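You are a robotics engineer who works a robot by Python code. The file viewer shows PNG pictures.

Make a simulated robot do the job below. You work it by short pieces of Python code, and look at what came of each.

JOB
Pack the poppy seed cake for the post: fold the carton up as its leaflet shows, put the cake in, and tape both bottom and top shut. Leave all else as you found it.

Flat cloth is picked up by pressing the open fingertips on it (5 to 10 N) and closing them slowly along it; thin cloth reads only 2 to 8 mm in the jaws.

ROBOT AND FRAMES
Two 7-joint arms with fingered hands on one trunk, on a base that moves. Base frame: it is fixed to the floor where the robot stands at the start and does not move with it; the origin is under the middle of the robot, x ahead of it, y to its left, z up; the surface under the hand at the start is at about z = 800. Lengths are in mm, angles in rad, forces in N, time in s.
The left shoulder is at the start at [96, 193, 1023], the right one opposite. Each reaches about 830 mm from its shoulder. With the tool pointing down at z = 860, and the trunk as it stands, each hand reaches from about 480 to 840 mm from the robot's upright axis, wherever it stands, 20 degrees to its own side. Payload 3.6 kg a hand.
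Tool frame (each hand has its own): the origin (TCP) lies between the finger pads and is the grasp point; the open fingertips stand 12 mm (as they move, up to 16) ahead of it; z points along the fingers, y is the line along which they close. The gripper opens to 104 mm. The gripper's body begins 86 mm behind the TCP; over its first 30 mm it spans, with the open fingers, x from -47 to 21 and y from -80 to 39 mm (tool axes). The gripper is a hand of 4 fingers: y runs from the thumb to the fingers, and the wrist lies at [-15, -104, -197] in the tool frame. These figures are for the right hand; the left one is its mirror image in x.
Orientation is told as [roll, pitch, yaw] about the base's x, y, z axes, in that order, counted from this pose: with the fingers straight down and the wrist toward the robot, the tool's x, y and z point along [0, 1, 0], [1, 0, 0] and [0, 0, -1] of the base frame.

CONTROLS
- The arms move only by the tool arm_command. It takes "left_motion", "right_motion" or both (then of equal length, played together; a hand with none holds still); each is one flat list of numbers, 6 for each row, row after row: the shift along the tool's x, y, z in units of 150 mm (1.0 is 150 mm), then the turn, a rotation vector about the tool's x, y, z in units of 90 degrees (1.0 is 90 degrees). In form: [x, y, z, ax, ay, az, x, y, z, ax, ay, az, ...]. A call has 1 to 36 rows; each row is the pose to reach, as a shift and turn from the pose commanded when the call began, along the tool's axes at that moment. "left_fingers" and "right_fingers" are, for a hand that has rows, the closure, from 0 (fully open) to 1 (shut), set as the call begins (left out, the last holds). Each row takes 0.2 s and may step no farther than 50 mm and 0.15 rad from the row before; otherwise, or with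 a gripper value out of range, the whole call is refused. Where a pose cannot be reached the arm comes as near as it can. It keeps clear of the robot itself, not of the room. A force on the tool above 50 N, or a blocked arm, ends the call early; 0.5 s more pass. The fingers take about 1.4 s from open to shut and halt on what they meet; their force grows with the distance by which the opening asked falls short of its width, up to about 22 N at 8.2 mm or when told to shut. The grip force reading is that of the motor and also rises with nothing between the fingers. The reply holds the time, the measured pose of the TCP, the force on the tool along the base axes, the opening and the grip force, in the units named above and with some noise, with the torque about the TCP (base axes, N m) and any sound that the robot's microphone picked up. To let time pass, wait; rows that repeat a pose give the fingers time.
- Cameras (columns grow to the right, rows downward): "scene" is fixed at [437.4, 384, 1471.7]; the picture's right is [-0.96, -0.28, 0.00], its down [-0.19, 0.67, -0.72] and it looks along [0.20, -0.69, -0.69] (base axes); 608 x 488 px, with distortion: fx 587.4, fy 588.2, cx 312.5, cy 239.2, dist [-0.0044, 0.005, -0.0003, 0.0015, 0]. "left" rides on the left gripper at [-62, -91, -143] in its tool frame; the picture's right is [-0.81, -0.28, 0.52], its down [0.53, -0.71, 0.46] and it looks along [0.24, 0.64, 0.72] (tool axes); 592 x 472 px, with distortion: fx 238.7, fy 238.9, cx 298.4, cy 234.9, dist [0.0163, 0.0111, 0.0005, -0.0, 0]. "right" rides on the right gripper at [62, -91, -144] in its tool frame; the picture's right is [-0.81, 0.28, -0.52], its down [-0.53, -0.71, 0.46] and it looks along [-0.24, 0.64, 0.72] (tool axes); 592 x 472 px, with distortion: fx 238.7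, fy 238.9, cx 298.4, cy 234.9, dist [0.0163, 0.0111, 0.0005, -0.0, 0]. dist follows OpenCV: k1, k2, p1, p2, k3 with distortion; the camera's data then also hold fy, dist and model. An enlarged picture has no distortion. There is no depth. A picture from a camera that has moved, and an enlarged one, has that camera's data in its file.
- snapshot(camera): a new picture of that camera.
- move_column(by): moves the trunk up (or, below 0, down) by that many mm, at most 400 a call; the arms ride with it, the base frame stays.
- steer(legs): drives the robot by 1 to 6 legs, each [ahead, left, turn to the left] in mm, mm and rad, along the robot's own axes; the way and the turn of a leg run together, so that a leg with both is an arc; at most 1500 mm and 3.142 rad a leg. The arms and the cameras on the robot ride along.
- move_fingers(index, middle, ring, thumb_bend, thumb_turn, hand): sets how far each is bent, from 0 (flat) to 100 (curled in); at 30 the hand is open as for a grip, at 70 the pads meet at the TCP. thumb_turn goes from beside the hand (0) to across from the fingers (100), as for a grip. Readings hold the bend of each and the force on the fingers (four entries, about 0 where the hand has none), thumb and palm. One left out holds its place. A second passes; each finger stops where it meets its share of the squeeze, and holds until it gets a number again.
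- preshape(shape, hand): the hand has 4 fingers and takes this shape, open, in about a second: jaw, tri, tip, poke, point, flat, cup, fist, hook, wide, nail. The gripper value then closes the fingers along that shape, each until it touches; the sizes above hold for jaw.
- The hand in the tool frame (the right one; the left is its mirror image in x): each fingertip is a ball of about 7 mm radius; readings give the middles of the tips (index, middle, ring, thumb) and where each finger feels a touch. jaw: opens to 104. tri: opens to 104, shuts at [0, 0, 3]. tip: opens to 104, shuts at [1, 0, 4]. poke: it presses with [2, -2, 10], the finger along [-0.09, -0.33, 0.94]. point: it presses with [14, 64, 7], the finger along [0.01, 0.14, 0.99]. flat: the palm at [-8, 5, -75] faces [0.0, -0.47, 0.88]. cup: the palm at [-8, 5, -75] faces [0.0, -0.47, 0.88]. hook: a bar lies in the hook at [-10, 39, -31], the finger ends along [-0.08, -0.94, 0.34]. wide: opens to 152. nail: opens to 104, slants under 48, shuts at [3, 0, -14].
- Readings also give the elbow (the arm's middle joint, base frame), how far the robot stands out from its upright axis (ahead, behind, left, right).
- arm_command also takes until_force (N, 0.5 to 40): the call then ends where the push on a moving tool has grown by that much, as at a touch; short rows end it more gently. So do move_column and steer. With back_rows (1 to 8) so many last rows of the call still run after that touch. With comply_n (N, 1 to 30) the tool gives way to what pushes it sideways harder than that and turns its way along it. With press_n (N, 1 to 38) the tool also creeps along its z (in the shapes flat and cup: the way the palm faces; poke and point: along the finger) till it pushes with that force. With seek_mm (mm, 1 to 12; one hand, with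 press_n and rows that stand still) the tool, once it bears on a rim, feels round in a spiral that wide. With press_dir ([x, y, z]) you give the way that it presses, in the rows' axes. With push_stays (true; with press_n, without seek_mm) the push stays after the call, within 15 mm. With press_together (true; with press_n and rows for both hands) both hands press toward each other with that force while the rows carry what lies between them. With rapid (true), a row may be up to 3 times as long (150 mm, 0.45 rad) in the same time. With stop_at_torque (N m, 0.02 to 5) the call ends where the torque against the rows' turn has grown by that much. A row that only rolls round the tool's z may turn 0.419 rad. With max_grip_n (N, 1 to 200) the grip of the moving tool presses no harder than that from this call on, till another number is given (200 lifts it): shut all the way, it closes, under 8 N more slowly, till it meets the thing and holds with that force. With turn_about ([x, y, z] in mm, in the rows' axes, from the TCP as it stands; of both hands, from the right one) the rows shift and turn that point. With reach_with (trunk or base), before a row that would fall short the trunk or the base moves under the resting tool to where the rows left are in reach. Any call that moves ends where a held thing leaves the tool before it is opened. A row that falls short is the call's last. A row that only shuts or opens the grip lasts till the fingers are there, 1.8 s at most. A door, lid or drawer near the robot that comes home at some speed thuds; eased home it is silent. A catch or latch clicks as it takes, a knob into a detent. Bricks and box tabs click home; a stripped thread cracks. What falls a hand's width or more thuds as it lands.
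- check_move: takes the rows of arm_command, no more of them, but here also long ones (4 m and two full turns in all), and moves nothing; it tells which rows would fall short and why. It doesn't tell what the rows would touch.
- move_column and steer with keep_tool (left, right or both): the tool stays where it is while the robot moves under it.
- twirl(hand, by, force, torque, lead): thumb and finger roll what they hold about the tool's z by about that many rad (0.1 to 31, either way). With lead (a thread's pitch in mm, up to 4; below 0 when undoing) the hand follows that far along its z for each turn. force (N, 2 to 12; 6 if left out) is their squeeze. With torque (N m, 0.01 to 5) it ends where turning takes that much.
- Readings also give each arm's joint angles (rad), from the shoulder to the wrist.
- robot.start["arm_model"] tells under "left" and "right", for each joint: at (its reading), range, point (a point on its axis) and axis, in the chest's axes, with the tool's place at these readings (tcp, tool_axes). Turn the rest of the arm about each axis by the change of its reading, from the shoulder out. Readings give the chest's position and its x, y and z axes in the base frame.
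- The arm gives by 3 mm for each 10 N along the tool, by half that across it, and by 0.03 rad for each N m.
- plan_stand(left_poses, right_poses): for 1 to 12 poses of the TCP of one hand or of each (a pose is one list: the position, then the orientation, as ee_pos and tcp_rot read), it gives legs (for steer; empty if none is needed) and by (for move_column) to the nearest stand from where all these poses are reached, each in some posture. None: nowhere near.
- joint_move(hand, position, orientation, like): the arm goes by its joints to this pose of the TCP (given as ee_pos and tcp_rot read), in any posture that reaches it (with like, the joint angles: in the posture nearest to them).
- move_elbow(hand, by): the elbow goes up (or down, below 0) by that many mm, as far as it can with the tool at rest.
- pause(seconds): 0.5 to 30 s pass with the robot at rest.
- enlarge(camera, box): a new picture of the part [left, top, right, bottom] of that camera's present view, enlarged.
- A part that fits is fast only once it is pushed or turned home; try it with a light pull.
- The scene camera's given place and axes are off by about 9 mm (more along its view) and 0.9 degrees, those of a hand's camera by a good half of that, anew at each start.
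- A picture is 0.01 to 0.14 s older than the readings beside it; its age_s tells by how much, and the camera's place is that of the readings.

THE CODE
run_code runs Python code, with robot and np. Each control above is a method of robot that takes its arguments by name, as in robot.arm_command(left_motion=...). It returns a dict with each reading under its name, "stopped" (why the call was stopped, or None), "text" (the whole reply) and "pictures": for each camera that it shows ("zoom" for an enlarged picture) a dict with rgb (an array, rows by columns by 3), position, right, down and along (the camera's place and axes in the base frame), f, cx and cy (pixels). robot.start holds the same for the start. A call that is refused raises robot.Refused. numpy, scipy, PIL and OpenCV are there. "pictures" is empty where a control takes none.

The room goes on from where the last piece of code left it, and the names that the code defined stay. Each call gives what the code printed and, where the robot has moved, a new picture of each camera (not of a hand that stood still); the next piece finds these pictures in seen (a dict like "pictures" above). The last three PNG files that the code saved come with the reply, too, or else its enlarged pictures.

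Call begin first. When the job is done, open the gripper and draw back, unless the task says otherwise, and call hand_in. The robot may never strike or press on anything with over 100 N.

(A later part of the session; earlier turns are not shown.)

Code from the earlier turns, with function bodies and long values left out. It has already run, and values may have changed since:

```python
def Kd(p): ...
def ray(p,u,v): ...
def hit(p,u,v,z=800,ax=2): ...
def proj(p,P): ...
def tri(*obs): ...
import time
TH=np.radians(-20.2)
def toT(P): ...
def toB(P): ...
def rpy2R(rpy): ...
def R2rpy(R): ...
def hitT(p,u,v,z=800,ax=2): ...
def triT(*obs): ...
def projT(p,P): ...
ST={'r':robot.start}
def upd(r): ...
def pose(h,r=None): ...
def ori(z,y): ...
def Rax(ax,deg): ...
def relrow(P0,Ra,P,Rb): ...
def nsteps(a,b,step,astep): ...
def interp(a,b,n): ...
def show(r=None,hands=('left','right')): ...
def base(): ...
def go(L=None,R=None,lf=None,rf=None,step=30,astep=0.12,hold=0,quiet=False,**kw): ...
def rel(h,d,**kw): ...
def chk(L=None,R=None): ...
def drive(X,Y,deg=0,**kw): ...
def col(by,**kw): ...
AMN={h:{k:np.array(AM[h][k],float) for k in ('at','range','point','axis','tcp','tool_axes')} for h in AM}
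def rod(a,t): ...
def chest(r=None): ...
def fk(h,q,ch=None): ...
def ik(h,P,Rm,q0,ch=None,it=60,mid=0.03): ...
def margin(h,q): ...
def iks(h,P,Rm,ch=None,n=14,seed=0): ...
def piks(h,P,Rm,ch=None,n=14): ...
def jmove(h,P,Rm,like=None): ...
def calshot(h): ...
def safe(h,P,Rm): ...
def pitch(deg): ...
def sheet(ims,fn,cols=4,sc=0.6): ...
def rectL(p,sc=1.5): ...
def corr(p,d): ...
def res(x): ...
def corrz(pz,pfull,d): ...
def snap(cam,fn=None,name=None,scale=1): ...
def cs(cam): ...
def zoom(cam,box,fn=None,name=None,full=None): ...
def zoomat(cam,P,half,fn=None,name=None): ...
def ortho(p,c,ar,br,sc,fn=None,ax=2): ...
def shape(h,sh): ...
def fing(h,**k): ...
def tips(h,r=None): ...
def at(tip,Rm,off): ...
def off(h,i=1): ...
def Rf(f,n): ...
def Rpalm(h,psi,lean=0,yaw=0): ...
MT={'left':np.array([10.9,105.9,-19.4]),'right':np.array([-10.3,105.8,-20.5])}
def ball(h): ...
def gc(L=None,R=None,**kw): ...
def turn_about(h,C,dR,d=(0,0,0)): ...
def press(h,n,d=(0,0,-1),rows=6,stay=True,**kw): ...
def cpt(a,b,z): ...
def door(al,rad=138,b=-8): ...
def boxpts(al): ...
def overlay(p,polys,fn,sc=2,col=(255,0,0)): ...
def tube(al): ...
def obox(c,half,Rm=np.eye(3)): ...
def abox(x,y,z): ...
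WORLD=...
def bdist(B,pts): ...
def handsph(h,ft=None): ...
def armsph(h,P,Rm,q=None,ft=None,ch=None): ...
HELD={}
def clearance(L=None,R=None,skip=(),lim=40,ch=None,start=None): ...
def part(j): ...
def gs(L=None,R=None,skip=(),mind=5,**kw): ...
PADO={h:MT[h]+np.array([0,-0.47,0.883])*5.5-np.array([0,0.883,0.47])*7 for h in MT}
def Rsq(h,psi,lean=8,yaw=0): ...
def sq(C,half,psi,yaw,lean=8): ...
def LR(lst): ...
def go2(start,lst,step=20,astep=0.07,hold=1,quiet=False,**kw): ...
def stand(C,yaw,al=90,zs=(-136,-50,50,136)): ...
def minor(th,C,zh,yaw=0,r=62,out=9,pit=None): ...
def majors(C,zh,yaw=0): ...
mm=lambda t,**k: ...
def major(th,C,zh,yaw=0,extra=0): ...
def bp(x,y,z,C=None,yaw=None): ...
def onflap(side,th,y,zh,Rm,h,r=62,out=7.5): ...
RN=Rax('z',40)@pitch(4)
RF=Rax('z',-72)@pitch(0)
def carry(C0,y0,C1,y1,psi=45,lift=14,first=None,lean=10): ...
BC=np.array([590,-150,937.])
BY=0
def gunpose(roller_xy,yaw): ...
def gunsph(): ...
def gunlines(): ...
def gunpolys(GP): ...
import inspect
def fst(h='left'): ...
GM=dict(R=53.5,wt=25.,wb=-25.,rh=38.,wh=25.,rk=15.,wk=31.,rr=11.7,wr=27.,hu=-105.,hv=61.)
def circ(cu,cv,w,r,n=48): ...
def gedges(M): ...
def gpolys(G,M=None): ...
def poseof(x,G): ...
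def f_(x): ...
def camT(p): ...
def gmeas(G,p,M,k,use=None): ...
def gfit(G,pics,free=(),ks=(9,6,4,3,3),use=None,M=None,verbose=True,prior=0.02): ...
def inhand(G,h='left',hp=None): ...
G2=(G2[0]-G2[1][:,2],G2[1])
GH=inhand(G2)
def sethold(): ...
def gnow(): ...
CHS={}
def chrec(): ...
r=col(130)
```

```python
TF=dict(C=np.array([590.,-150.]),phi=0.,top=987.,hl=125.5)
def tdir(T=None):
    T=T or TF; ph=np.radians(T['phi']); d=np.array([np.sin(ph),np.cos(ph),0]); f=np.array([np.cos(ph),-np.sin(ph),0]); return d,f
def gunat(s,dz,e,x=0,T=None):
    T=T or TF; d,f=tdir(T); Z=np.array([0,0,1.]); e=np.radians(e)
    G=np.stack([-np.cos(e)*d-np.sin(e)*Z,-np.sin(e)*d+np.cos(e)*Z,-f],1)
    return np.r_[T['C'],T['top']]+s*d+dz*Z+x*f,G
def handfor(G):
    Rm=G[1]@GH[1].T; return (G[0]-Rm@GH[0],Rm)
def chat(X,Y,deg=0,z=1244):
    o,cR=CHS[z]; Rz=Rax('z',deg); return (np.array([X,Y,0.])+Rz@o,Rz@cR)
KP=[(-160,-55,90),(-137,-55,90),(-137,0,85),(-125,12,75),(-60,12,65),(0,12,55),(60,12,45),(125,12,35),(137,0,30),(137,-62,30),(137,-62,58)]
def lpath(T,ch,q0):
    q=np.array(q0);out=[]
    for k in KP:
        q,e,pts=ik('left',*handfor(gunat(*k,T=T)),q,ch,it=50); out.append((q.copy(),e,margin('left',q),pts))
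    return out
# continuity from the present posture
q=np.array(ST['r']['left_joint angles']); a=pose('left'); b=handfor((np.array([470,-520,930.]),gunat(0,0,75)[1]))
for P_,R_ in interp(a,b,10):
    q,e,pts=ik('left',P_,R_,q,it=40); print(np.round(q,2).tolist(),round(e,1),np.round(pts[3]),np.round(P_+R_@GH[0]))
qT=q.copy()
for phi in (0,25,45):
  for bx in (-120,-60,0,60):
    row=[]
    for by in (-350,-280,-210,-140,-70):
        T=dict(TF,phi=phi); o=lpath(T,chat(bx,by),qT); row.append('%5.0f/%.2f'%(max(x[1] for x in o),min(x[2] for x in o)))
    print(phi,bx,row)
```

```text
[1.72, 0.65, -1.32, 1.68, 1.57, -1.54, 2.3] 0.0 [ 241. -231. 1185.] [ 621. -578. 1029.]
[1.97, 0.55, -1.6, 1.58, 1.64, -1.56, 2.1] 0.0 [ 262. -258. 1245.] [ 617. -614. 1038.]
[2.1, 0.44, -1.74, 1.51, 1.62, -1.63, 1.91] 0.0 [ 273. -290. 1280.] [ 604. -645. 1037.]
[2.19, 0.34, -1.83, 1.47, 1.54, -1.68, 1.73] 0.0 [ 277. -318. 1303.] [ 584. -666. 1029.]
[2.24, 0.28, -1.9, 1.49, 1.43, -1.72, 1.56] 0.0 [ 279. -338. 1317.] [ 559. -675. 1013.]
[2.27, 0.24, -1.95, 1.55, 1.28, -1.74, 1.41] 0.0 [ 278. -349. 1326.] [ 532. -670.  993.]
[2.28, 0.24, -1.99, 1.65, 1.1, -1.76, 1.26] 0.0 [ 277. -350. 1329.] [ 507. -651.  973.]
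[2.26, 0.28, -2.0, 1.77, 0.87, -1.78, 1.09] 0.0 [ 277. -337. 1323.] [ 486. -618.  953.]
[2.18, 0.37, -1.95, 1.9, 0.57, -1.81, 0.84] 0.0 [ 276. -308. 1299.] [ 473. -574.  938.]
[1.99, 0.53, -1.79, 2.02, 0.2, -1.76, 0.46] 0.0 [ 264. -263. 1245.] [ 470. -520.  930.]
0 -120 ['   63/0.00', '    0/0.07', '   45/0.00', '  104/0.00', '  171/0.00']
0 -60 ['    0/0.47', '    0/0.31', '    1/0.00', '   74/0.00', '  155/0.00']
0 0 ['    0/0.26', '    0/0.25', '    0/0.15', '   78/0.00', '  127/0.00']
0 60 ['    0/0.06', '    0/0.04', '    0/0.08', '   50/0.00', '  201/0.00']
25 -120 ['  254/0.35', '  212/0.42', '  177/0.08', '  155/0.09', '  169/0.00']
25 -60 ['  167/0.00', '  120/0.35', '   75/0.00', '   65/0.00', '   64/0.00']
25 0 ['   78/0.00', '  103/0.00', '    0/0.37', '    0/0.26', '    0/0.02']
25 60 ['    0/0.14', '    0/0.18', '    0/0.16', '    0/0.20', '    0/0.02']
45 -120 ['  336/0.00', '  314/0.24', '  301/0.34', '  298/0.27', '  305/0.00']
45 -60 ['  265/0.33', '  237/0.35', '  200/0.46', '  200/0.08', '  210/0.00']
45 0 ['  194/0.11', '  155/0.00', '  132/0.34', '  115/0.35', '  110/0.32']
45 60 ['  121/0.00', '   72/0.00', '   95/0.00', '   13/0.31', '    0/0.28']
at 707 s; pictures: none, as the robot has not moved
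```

```python
def swivels(h,P,Rm,q0,ch,n=12,dq=0.12):
    """postures along the self-motion of the arm"""
    q,e,pts=ik(h,P,Rm,q0,ch,it=50)
    if e>2: return []
    out=[(q,pts)]; lo,hi=AMN[h]['range'].T
    for sg in (1,-1):
        qq=q.copy();prev=None
        for i in range(n):
            p,R,pts,axs=fk(h,qq,ch);J=np.vstack([np.cross(axs,p-pts).T/300,axs.T]);nv=np.linalg.svd(J)[2][-1]
            if prev is None: nv*=sg*np.sign(nv[2] or 1)
            elif nv@prev<0: nv=-nv
            prev=nv; qq,e,pts=ik(h,P,Rm,np.clip(qq+dq*2*nv,lo,hi),ch,it=8,mid=0)
            if e>2 or margin(h,qq)<0.08: break
            out.append((qq.copy(),pts))
    return out
FLAT={'right':np.array([[ 20,98,-22],[-10.3,105.8,-20.5],[-36,98,-25],[45,-20,-75.]])}
FISTL=np.array(ST['r']['left_fingertips'],float)
def asph(h,P,Rm,q,ch,ft,held=True):
    C,rad=armsph(h,P,Rm,q,ft=ft,ch=ch)
    if held and h in HELD:C=np.vstack([C,P+HELD[h][:,:3]@Rm.T]);rad=np.r_[rad,HELD[h][:,3]]
    return C,rad
def adist(A,B):
    D=np.linalg.norm(A[0][:,None]-B[0][None],axis=2)-A[1][:,None]-B[1][None];j=np.unravel_index(D.argmin(),D.shape);return D.min(),part(j[0])+'/'+part(j[1])
def rhold(x,y,yaw,pit,z=987+5.5):
    Rm=Rax('z',yaw)@Rax('y',pit)@Rf([1,0,0],[0,0,-1]); return at([x,y,z],Rm,MT['right']),Rm
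qR=np.array(ST['r']['right_joint angles'])
t0=time.time(); RES=[]
for b in [(-60,-350,0),(-40,-300,0),(-20,-240,0),(0,-330,15),(-20,-200,-10)]:
    ch=chat(*b); o=lpath(TF,ch,qT)
    if max(x[1] for x in o)>1: print(b,'left fails'); continue
    LS=[]
    for ki in (1,3):
        hp=handfor(gunat(*KP[ki])); sw=swivels('left',*hp,o[ki][0],ch,n=5)
        LS.append([(asph('left',*hp,q,ch,FISTL),pts[3]) for q,pts in sw])
    for y in (-170,-110,-60):
        for yaw in (0,20,40):
            hp=rhold(615,y,yaw,4); sw=swivels('right',*hp,qR,ch,n=5)
            if not sw: continue
            RS=[(asph('right',*hp,q,ch,FLAT['right']),pts[3]) for q,pts in sw]
            best=[max(((adist(a,b_),ea,eb) for a,ea in L_ for b_,eb in RS),key=lambda t:t[0][0]) for L_ in LS]
            dflt=[adist(L_[0][0],RS[0][0])[0] for L_ in LS]
            print(b,'m %.2f'%min(x[2] for x in o),y,yaw,[(round(t[0][0]),t[0][1],round(t[1][2]),round(t[2][2])) for t in best],np.round(dflt))
print(time.time()-t0)
```

```text
(-60, -350, 0) m 0.47 -170 0 [(25, 'forearm/forearm', 1257, 1053), (59, 'held/finger', 1274, 1070)] [-38.  -1.]
(-60, -350, 0) m 0.47 -170 20 [(10, 'forearm/wrist', 1257, 1036), (42, 'held/finger', 1217, 1036)] [-49.  14.]
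(-60, -350, 0) m 0.47 -170 40 [(-26, 'camera/wrist', 1126, 1033), (7, 'held/palm', 1137, 1033)] [-26.   7.]
(-60, -350, 0) m 0.47 -110 20 [(22, 'forearm/wrist', 1257, 1033), (63, 'forearm/wrist', 1274, 1066)] [-43.   1.]
(-60, -350, 0) m 0.47 -110 40 [(-5, 'camera/wrist', 1231, 1054), (29, 'camera/wrist', 1137, 1054)] [-35.  29.]
(-60, -350, 0) m 0.47 -60 20 [(4, 'forearm/forearm', 1257, 1096), (59, 'forearm/forearm', 1274, 1096)] [-51.  -3.]
(-60, -350, 0) m 0.47 -60 40 [(15, 'forearm/forearm', 1257, 1041), (39, 'camera/wrist', 1217, 1079)] [-48.  13.]
(-40, -300, 0) m 0.40 -170 0 [(35, 'forearm/wrist', 1253, 1011), (58, 'forearm/wrist', 1260, 1029)] [-36. -12.]
(-40, -300, 0) m 0.40 -170 20 [(9, 'forearm/wrist', 1253, 1008), (42, 'held/finger', 1203, 1008)] [-50.  10.]
(-40, -300, 0) m 0.40 -170 40 [(-26, 'camera/wrist', 1124, 1012), (7, 'held/palm', 1123, 1012)] [-26.   7.]
(-40, -300, 0) m 0.40 -110 0 [(34, 'forearm/forearm', 1253, 1047), (69, 'forearm/wrist', 1260, 1047)] [-49. -41.]
(-40, -300, 0) m 0.40 -110 20 [(19, 'forearm/wrist', 1253, 1030), (58, 'forearm/wrist', 1260, 1030)] [-36.  -5.]
(-40, -300, 0) m 0.40 -110 40 [(-5, 'camera/wrist', 1227, 1025), (29, 'camera/wrist', 1148, 1025)] [-39.  25.]
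(-40, -300, 0) m 0.40 -60 20 [(40, 'forearm/forearm', 1253, 1011), (58, 'forearm/wrist', 1260, 1055)] [-37. -13.]
(-40, -300, 0) m 0.40 -60 40 [(13, 'forearm/wrist', 1253, 1025), (39, 'camera/wrist', 1203, 1043)] [-37.   5.]
(-20, -240, 0) m 0.23 -170 0 [(35, 'forearm/wrist', 1253, 992), (59, 'held/finger', 1262, 992)] [-32.  -7.]
(-20, -240, 0) m 0.23 -170 20 [(10, 'forearm/wrist', 1253, 987), (42, 'held/finger', 1177, 987)] [-44.  16.]
(-20, -240, 0) m 0.23 -170 40 [(-26, 'camera/wrist', 1133, 1000), (7, 'held/palm', 1126, 1000)] [-26.   7.]
(-20, -240, 0) m 0.23 -110 0 [(61, 'elbow/wrist', 1253, 987), (70, 'forearm/wrist', 1262, 1017)] [-51. -42.]
(-20, -240, 0) m 0.23 -110 20 [(19, 'forearm/wrist', 1253, 999), (61, 'forearm/wrist', 1262, 999)] [-32.  -3.]
(-20, -240, 0) m 0.23 -110 40 [(-5, 'camera/wrist', 1229, 1004), (29, 'camera/wrist', 1151, 1004)] [-37.  27.]
(-20, -240, 0) m 0.23 -60 0 [(66, 'forearm/forearm', 1253, 1014), (74, 'elbow/wrist', 1262, 1028)] [-49. -59.]
(-20, -240, 0) m 0.23 -60 20 [(43, 'forearm/wrist', 1253, 983), (59, 'forearm/wrist', 1262, 1016)] [-32. -12.]
(-20, -240, 0) m 0.23 -60 40 [(12, 'forearm/wrist', 1253, 1013), (39, 'camera/wrist', 1204, 1013)] [-37.   5.]
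(0, -330, 15) m 0.21 -170 0 [(43, 'forearm/wrist', 1268, 982), (59, 'held/finger', 1292, 982)] [-30.  17.]
(0, -330, 15) m 0.21 -170 20 [(15, 'forearm/wrist', 1268, 976), (42, 'held/finger', 1198, 976)] [-47.  32.]
(0, -330, 15) m 0.21 -170 40 [(-26, 'camera/wrist', 1131, 987), (7, 'held/palm', 1169, 987)] [-26.   7.]
(0, -330, 15) m 0.21 -110 0 [(65, 'forearm/forearm', 1268, 986), (97, 'forearm/wrist', 1322, 1015)] [-38.   3.]
(0, -330, 15) m 0.21 -110 20 [(27, 'forearm/wrist', 1268, 992), (76, 'camera/wrist', 1322, 992)] [-30.  16.]
(0, -330, 15) m 0.21 -110 40 [(-5, 'camera/wrist', 1241, 992), (29, 'camera/wrist', 1169, 992)] [-35.  29.]
(0, -330, 15) m 0.21 -60 0 [(54, 'forearm/forearm', 1268, 1027), (100, 'forearm/forearm', 1322, 1027)] [-46.  -9.]
(0, -330, 15) m 0.21 -60 20 [(52, 'forearm/wrist', 1268, 973), (86, 'forearm/wrist', 1322, 996)] [-29.  19.]
(0, -330, 15) m 0.21 -60 40 [(22, 'forearm/wrist', 1268, 972), (39, 'camera/wrist', 1198, 1003)] [-32.  26.]
(-20, -200, -10) m 0.25 -170 0 [(30, 'forearm/wrist', 1236, 1002), (37, 'forearm/wrist', 1196, 1002)] [-41. -43.]
(-20, -200, -10) m 0.25 -170 20 [(6, 'forearm/wrist', 1236, 995), (42, 'held/finger', 1169, 995)] [-48.  -9.]
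(-20, -200, -10) m 0.25 -170 40 [(-26, 'camera/wrist', 1119, 1011), (7, 'held/palm', 1081, 1011)] [-26.   7.]
(-20, -200, -10) m 0.25 -110 0 [(45, 'elbow/wrist', 1236, 1024), (36, 'elbow/wrist', 1196, 1024)] [-71. -88.]
(-20, -200, -10) m 0.25 -110 20 [(13, 'forearm/wrist', 1236, 1007), (35, 'forearm/wrist', 1196, 1007)] [-42. -30.]
(-20, -200, -10) m 0.25 -110 40 [(-5, 'camera/wrist', 1236, 1016), (29, 'camera/wrist', 1144, 1016)] [-45.   3.]
(-20, -200, -10) m 0.25 -60 0 [(48, 'elbow/wrist', 1236, 1029), (12, 'elbow/wrist', 1196, 1048)] [-56. -80.]
(-20, -200, -10) m 0.25 -60 20 [(35, 'forearm/wrist', 1236, 1004), (33, 'forearm/wrist', 1196, 1023)] [-49. -49.]
(-20, -200, -10) m 0.25 -60 40 [(2, 'forearm/wrist', 1236, 1025), (38, 'forearm/wrist', 1196, 1025)] [-47. -18.]
8.441611766815186
at 707 s; pictures: none, as the robot has not moved
```

```python
b=handfor((np.array([500,-470,1080.]),gunat(0,0,70)[1]))
a=pose('left'); mid=interp(a,b,2)[0]; mid=(mid[0]+[0,0,20],mid[1])
r=gs(L=[mid,b],step=20,astep=0.1,hold=2); fst(); print(r['left_joint angles'])
pr=snap('right');pl=snap('left')
sheet([overlay(p,gpolys(gnow()),None,sc=1,col=(0,0,255)) for p in (pr,pl)],'a.png',cols=2,sc=1.5)
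```

```text
clear: all > 40
L P [ 539.9 -379.1 1266.4] z [ 52.  77. -35.] y [ 84. -53.   9.] F [-1.  -0.7 -4. ] gap 43.6 g 23.5 ff [13.3, 6.0, 7.9, 0.1, 0.1, 20.8] elb [ 200. -230. 1388.]
left bend [98.0, 99.0, 98.0, 50.0, 100.0] ff [13.3, 6.0, 7.9, 0.1, 0.1, 20.8] F [-1.2, -0.3, -4.0] M [0.35, -0.24, 0.01] t 713.6
   tips [[-5.0, -5.9, -55.9], [10.4, -6.6, -55.7], [24.8, -10.8, -59.9], [-4.8, -29.1, -1.8]] [('left_touch', [[-5.5, -4.5, -58.7], [9.7, -3.6, -59.3], [25.3, -8.6, -63.7], None])]
[2.604, 0.646, -2.056, 1.932, 0.67, -1.372, 0.469]
at 714 s; pictures: scene, left, a.png
```

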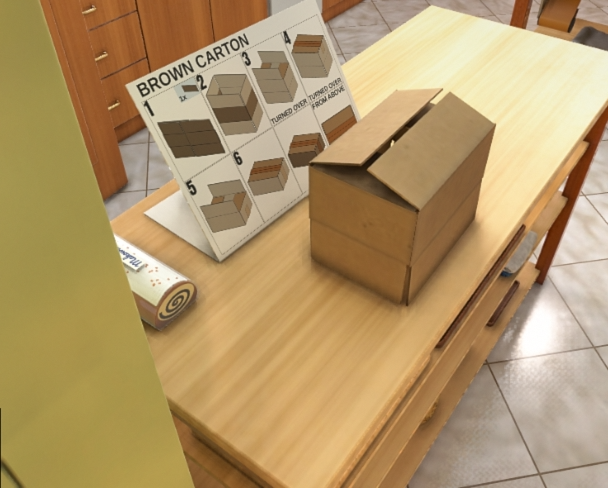

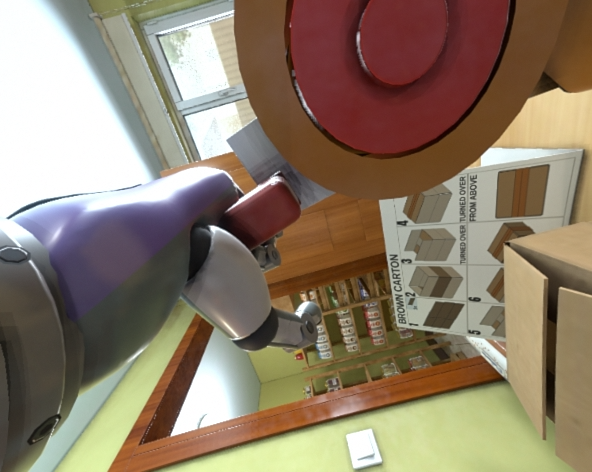

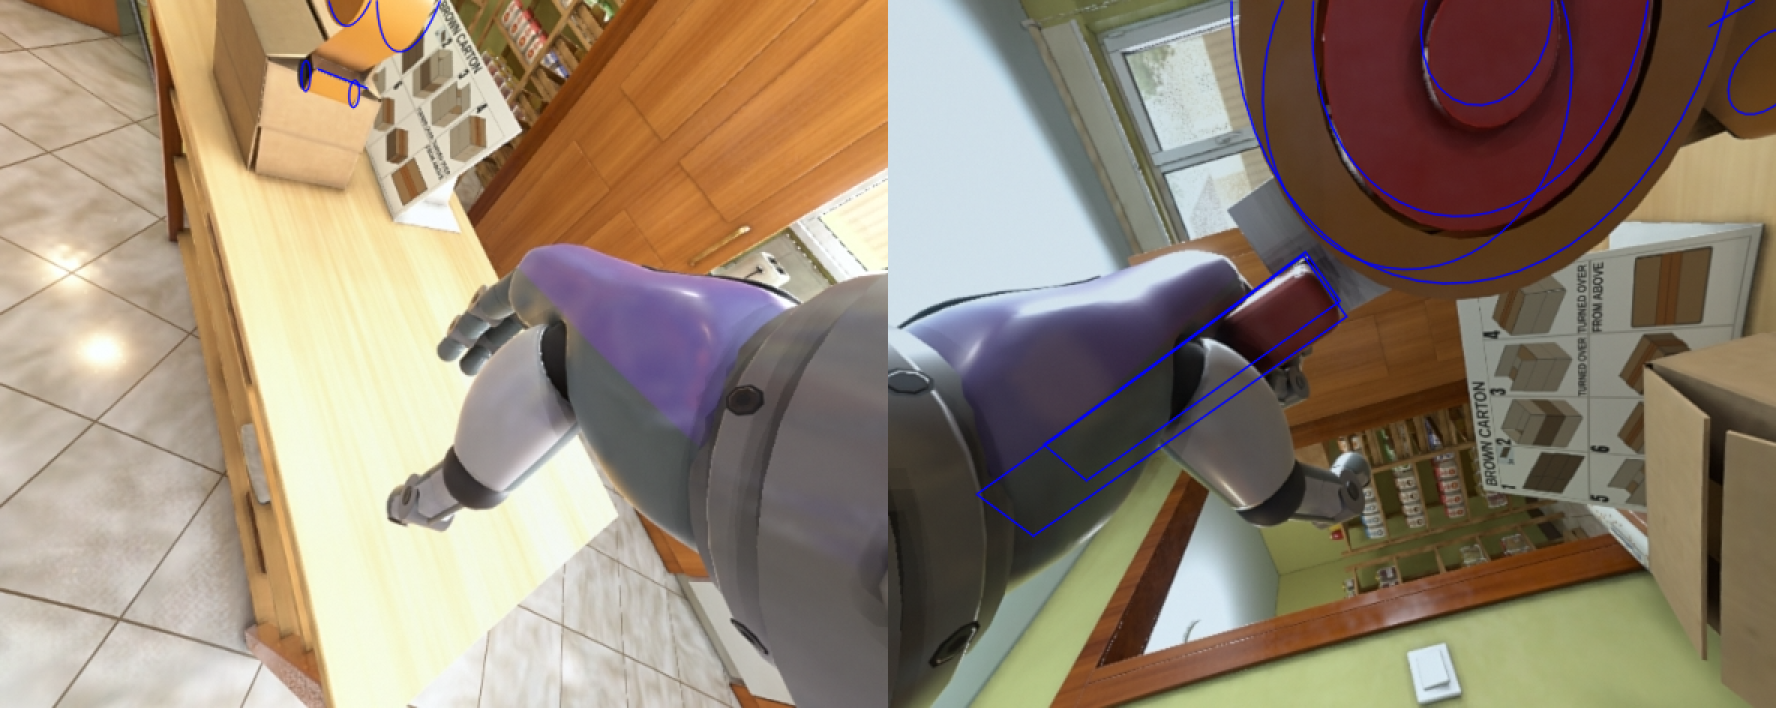

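```python
for i in range(3):
    r=upd(robot.move_fingers(index=100,middle=100,ring=100,hand='left')); fst()
r=upd(robot.move_fingers(thumb_bend=100,hand='left')); fst()
r=upd(robot.pause(seconds=1.0)); fst()
pl=snap('left')
overlay(pl,gpolys(gnow()),'a.png',sc=2,col=(0,0,255));
```

```text
left bend [99.0, 100.0, 99.0, 50.0, 94.0] ff [13.6, 7.0, 10.8, 0.0, 0.0, 25.3] F [-0.9, 1.3, -4.3] M [0.37, -0.25, -0.01] t 714.5
   tips [[-6.0, -7.2, -55.3], [8.8, -7.0, -56.8], [25.2, -12.5, -61.2], [-6.7, -27.3, -4.0]] [('left_touch', [[-5.6, -5.1, -60.5], [9.2, -5.1, -60.7], [24.9, -10.5, -65.2], None])]
left bend [99.0, 100.0, 99.0, 50.0, 93.0] ff [13.7, 7.0, 10.9, 0.1, 0.1, 25.4] F [-0.6, -0.3, -3.8] M [0.33, -0.3, -0.04] t 715.4
   tips [[-6.0, -7.2, -55.3], [8.8, -7.0, -56.8], [25.2, -12.5, -61.2], [-6.7, -27.3, -4.0]] [('left_touch', [[-5.8, -4.6, -60.7], [8.6, -5.5, -60.9], [24.5, -10.2, -65.2], None])]
left bend [99.0, 100.0, 99.0, 50.0, 93.0] ff [13.8, 7.1, 10.9, 0.1, 0.0, 25.5] F [-0.5, 0.3, -4.2] M [0.34, -0.3, 0.02] t 716.3
   tips [[-6.0, -7.2, -55.3], [8.8, -7.0, -56.8], [25.2, -12.5, -61.2], [-6.7, -27.3, -4.0]] [('left_touch', [[-6.6, -5.7, -59.7], [9.0, -4.9, -60.8], [25.3, -9.2, -65.2], None])]
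left bend [99.0, 100.0, 99.0, 65.0, 100.0] ff [39.3, 9.6, 14.4, 0.1, 51.1, 44.8] F [0.1, -0.2, -4.3] M [0.36, -0.32, 0.0] t 717.5
   tips [[-7.2, -6.2, -55.9], [9.6, -7.5, -58.1], [24.9, -10.6, -62.4], [0.1, -3.5, -4.1]] [('left_touch', [[-10.9, 22.5, -69.7], [10.0, -4.7, -60.8], [25.6, -9.1, -64.9], [-7.5, -19.3, -69.4]])]
left bend [99.0, 100.0, 99.0, 65.0, 100.0] ff [39.6, 10.0, 14.0, 0.0, 51.7, 44.4] F [0.6, 1.5, -2.4] M [0.37, -0.32, -0.02] t 718.5
   tips [[-7.2, -6.2, -55.9], [9.6, -7.5, -58.1], [24.0, -11.0, -60.6], [0.1, -3.5, -4.1]] [('left_touch', [[-11.3, 22.1, -70.3], [10.5, -5.1, -60.3], [25.1, -9.3, -65.5], [-7.7, -19.2, -69.6]])]
at 719 s; pictures: scene, left, a.png
```

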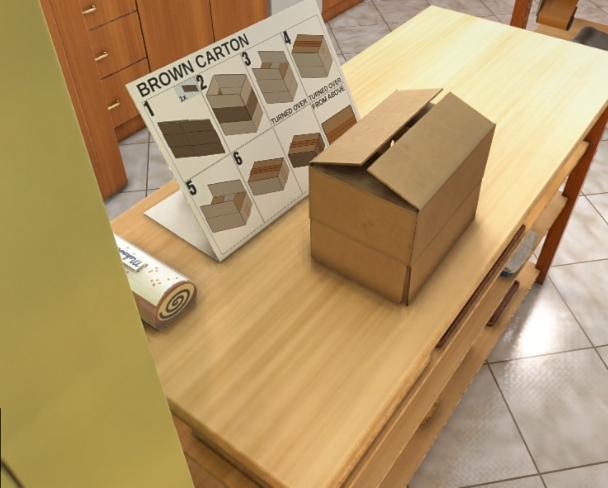

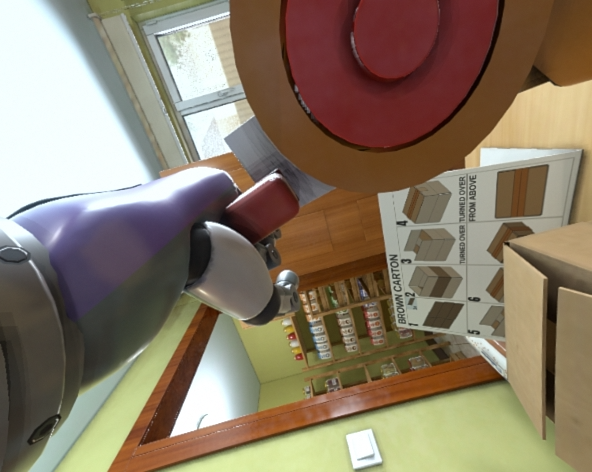

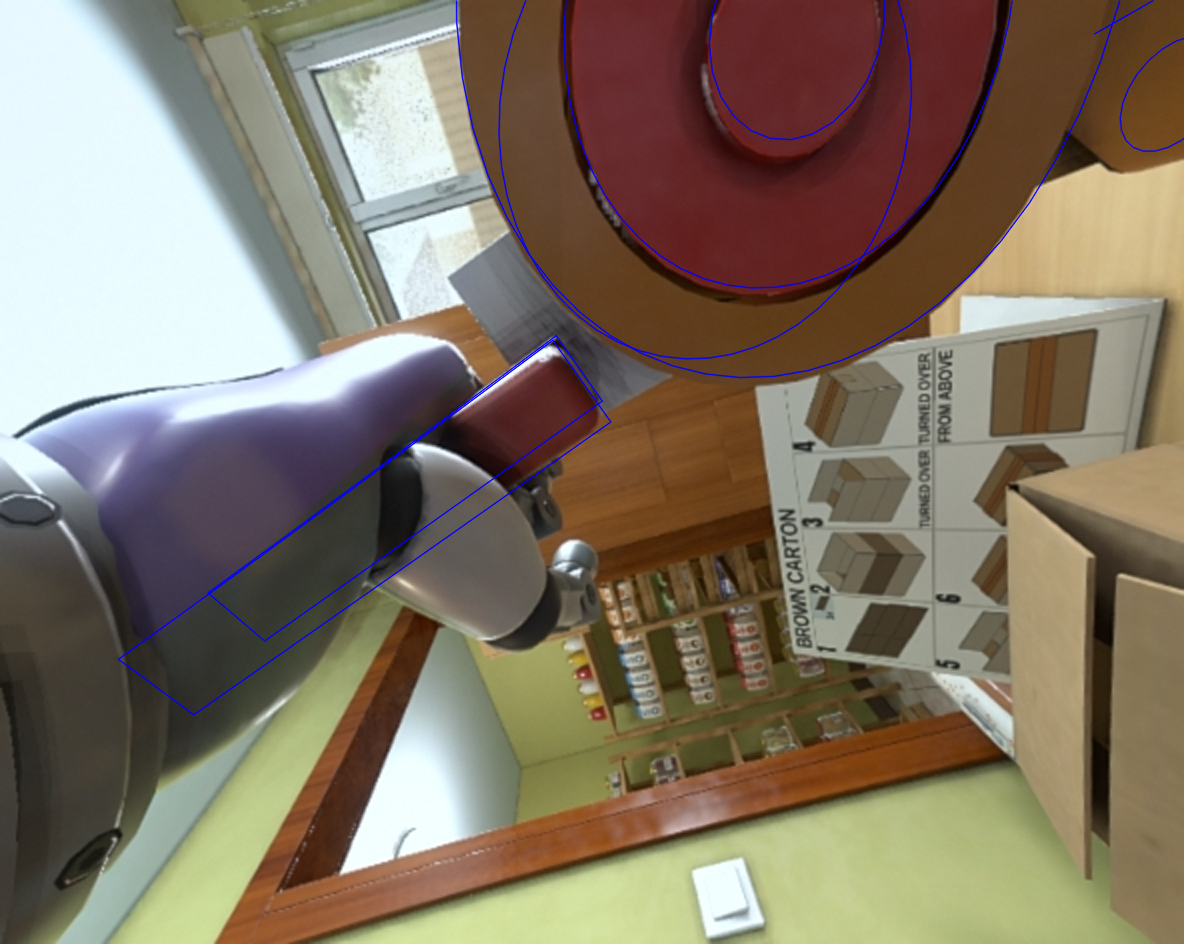

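```python
r=upd(robot.move_fingers(thumb_bend=62,hand='left')); fst()
r=upd(robot.pause(seconds=0.6)); fst(); print(r['left_gripper_force'])
```

```text
left bend [98.0, 100.0, 99.0, 43.0, 99.0] ff [11.1, 5.7, 10.3, 0.0, 1.4, 20.7] F [0.1, -1.0, -4.6] M [0.34, -0.29, 0.0] t 719.8
   tips [[-5.6, -5.7, -55.7], [9.9, -7.8, -57.3], [24.0, -11.0, -60.6], [-5.4, -27.3, -0.3]] [('left_touch', [[-7.2, -4.1, -58.9], [8.8, -5.7, -60.9], [24.4, -9.1, -64.4], [-7.6, -19.4, -68.3]])]
left bend [99.0, 100.0, 99.0, 46.0, 90.0] ff [15.3, 8.1, 11.8, 0.1, 0.1, 28.1] F [-0.6, -0.1, -4.0] M [0.36, -0.28, 0.01] t 720.4
   tips [[-6.0, -7.3, -56.1], [8.6, -6.8, -57.4], [24.0, -11.0, -60.6], [-12.5, -32.4, -0.3]] [('left_touch', [[-5.9, -3.8, -60.2], [8.9, -5.1, -60.9], [25.2, -8.6, -64.4], None])]
31.5
at 720 s; pictures: scene, left
```

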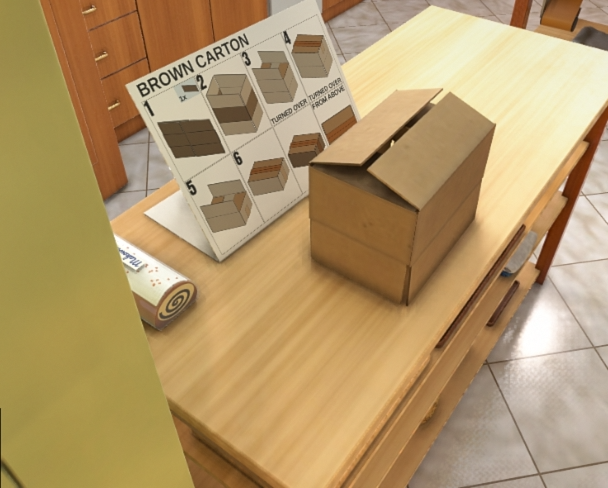

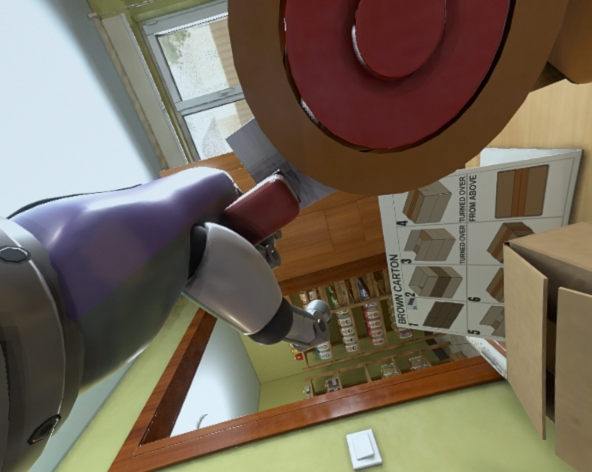

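```python
r=upd(robot.move_fingers(thumb_bend=78,thumb_turn=100,hand='left')); fst()
r=upd(robot.pause(seconds=1.0)); fst(); print(r['left_gripper_force'])
```

```text
left bend [99.0, 100.0, 99.0, 67.0, 100.0] ff [52.5, 11.0, 14.4, 0.0, 78.1, 52.9] F [0.1, 0.0, -4.4] M [0.33, -0.26, -0.01] t 721.5
   tips [[-6.7, -6.0, -56.0], [9.1, -7.0, -58.5], [24.0, -11.0, -60.6], [5.1, -1.9, -5.2]] [('left_touch', [[-10.4, 21.4, -70.0], [9.0, -4.8, -60.9], [23.7, -9.3, -65.2], [-7.0, -19.4, -68.4]])]
left bend [99.0, 100.0, 99.0, 67.0, 100.0] ff [52.6, 11.0, 14.4, 0.0, 78.2, 53.0] F [0.0, 0.7, -4.0] M [0.37, -0.3, 0.01] t 722.5
   tips [[-6.7, -6.0, -56.0], [9.1, -7.0, -58.5], [24.0, -11.0, -60.6], [5.1, -1.9, -5.2]] [('left_touch', [[-10.5, 22.5, -70.2], [9.4, -5.0, -61.1], [23.6, -8.3, -64.6], [-7.3, -19.2, -69.4]])]
104.4
at 722 s; pictures: scene, left
```

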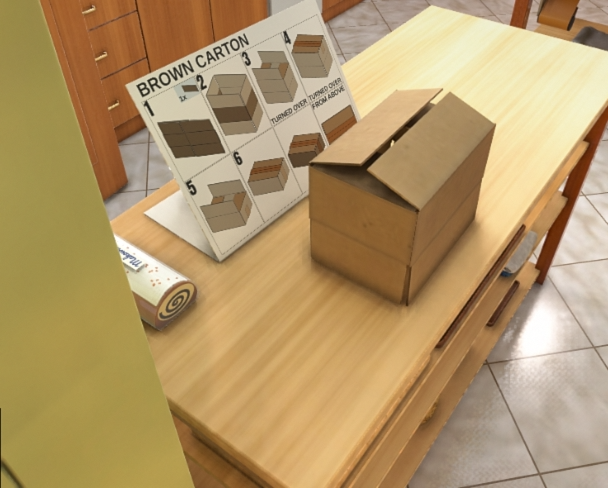

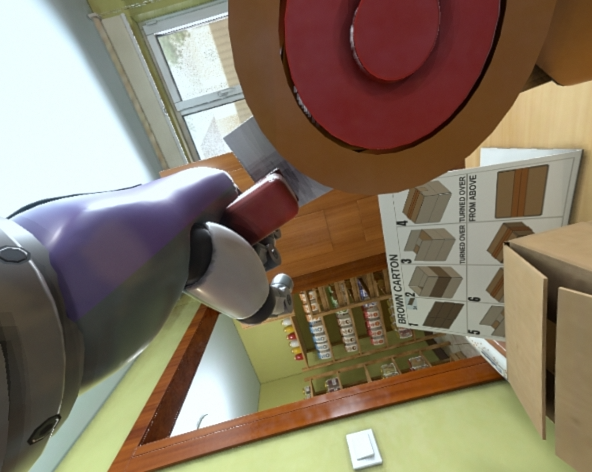

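```python
r=upd(robot.move_fingers(thumb_bend=50,hand='left')); fst(); print(r['left_gripper_force'])
```

```text
left bend [98.0, 99.0, 98.0, 42.0, 100.0] ff [11.2, 3.8, 9.2, 0.0, 3.0, 19.0] F [1.0, -0.4, -4.7] M [0.37, -0.28, -0.02] t 723.7
   tips [[-5.9, -6.1, -55.2], [10.5, -6.6, -55.6], [23.5, -11.0, -60.2], [5.8, -28.3, 1.0]] [('left_touch', [[-6.2, -3.8, -59.1], [9.3, -5.1, -61.3], [23.8, -9.5, -63.6], [-5.0, -20.3, -70.1]])]
23.3
at 724 s; pictures: scene, left
```

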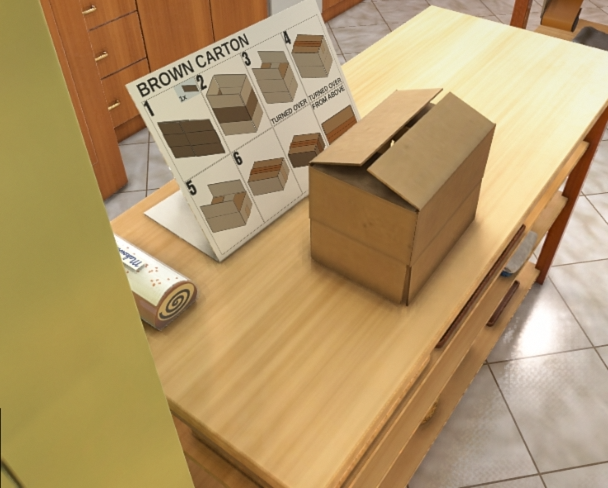

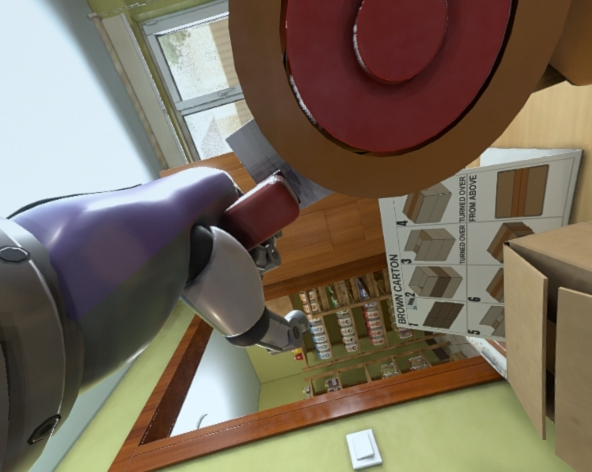

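```python
for i in range(2):
    r=upd(robot.move_fingers(index=100,middle=100,ring=100,hand='left')); fst()
print(r['left_gripper_force'])
print(gnow()[0], pose('right')[0])
```

```text
left bend [100.0, 100.0, 100.0, 48.0, 100.0] ff [19.2, 12.6, 14.7, 0.0, 7.3, 34.2] F [-0.4, -0.1, -4.0] M [0.36, -0.3, -0.01] t 724.6
   tips [[-5.5, -7.0, -56.4], [8.0, -8.4, -58.0], [24.8, -12.1, -62.7], [8.3, -25.6, 0.2]] [('left_touch', [[-5.8, -5.1, -60.6], [8.7, -4.7, -61.0], [23.8, -9.8, -64.4], [-4.8, -20.8, -70.9]])]
left bend [100.0, 100.0, 100.0, 48.0, 100.0] ff [19.0, 12.5, 14.7, 0.1, 7.2, 34.3] F [0.5, 0.5, -3.8] M [0.32, -0.27, 0.01] t 725.5
   tips [[-5.5, -7.0, -56.4], [8.0, -8.4, -58.0], [24.8, -12.1, -62.7], [8.3, -25.6, 0.2]] [('left_touch', [[-6.1, -5.0, -61.3], [8.9, -5.5, -61.9], [23.4, -9.9, -64.3], [-5.5, -21.4, -70.9]])]
43.7
[ 501.5 -471.8 1082.5] [ 429.1 -829.9 1141.2]
at 726 s; pictures: scene
```

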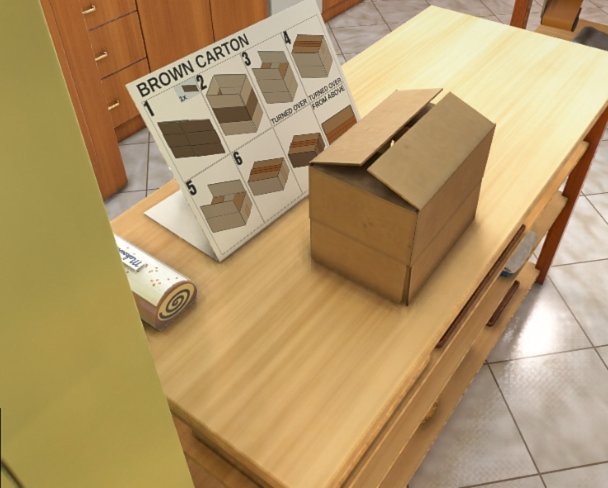

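```python
r=drive(-15,-290,5); show(r); fst(); print(gnow()[0])
```

```text
base T [ -16.8 -296.7] heading rel 4.8 chest [  16.7 -291.5 1244.6] trunk [-464.0, 72.0] out [623.0, 260.0, 432.0, 506.0]
L P [ 573.8  -33.5 1266.4] z [ 46.  81. -35.] y [ 88. -46.   8.] F [ 0.5 -1.  -4.7] gap 46.9 g 43.8 ff [18.7, 12.6, 14.7, 0.0, 7.2, 34.5] elb [ 220.   86. 1391.]
R P [ 499.1 -493.7 1141.4] z [   0.    1. -100.] y [65. 76.  0.] F [ 0.2  0.2 -0.5] gap 74.5 g 0.1 ff [0.0, 0.0, 0.0, 0.0, 0.0, 0.0] elb [ 256. -702. 1148.]
left bend [100.0, 100.0, 100.0, 48.0, 100.0] ff [18.7, 12.6, 14.7, 0.0, 7.2, 34.5] F [0.1, -1.1, -4.7] M [0.39, -0.28, 0.0] t 729.3
   tips [[-5.5, -7.0, -56.4], [8.0, -8.4, -58.0], [24.8, -12.1, -62.7], [8.3, -25.6, 0.2]] [('left_touch', [[-5.8, -5.2, -60.4], [9.3, -5.3, -61.0], [24.4, -10.4, -65.3], [-5.5, -21.0, -71.0]])]
[ 542.2 -128.3 1082.3]
at 729 s; pictures: scene, right, left
```

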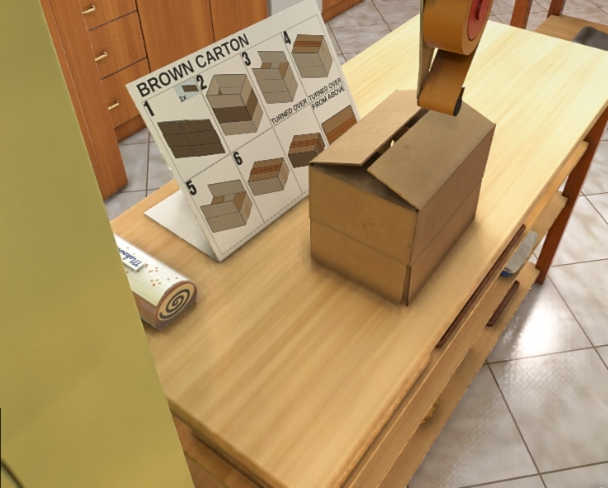

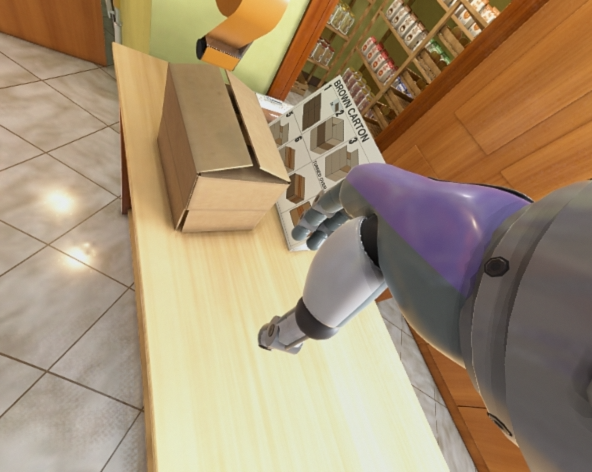

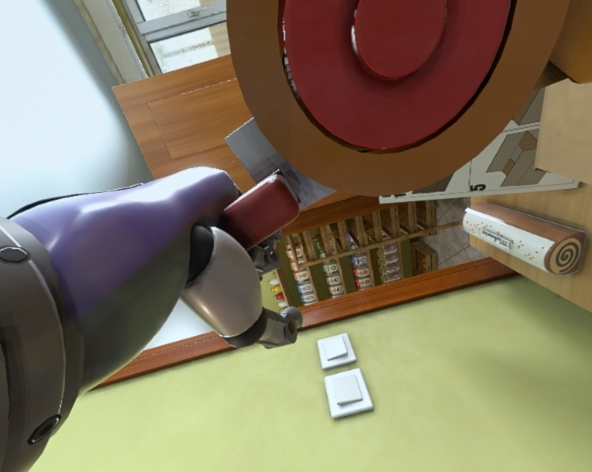

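```python
g=lambda s,dz,e,x=0: handfor(gunat(s,dz,e,x))
r=gs(L=[g(-190,95,85),g(-185,0,88)],step=20,astep=0.08,hold=3); fst(); print(r['left_joint angles'])
Gn=gnow()
zr=zoomat('right',Gn[0]+Gn[1]@[-65,30,0],115); zs=zoomat('scene',Gn[0]+Gn[1]@[-45,30,0],100); pl=snap('left'); pr=snap('right')
sheet([overlay(p,gpolys(Gn),None,sc=1,col=(0,0,255)) for p in (zr,zs,pl,pr)],'a.png',cols=2,sc=1.5)
```

```text
clear: {('both', 'arms'): (16, 2, 'wrist/palm')}
L P [ 627.4 -305.1 1191.1] z [ 53.  84. -10.] y [ 84. -53.  -8.] F [ 0.2  0.1 -4.3] gap 47.2 g 43.7 ff [18.0, 12.4, 14.6, 0.0, 7.4, 35.2] elb [ 328. -149. 1256.]
left bend [100.0, 100.0, 100.0, 48.0, 100.0] ff [18.0, 12.4, 14.6, 0.0, 7.4, 35.2] F [0.2, 0.0, -4.3] M [0.26, -0.25, 0.02] t 734.1
   tips [[-5.5, -7.0, -56.4], [8.0, -8.4, -58.0], [23.5, -12.4, -62.9], [8.3, -25.6, 0.2]] [('left_touch', [[-6.5, -4.8, -61.2], [9.3, -4.7, -61.9], [24.2, -9.9, -64.9], [-4.8, -21.0, -71.8]])]
[2.012, -0.157, -1.677, 1.216, 0.237, -1.632, 0.089]
at 734 s; pictures: scene, left, a.png
```

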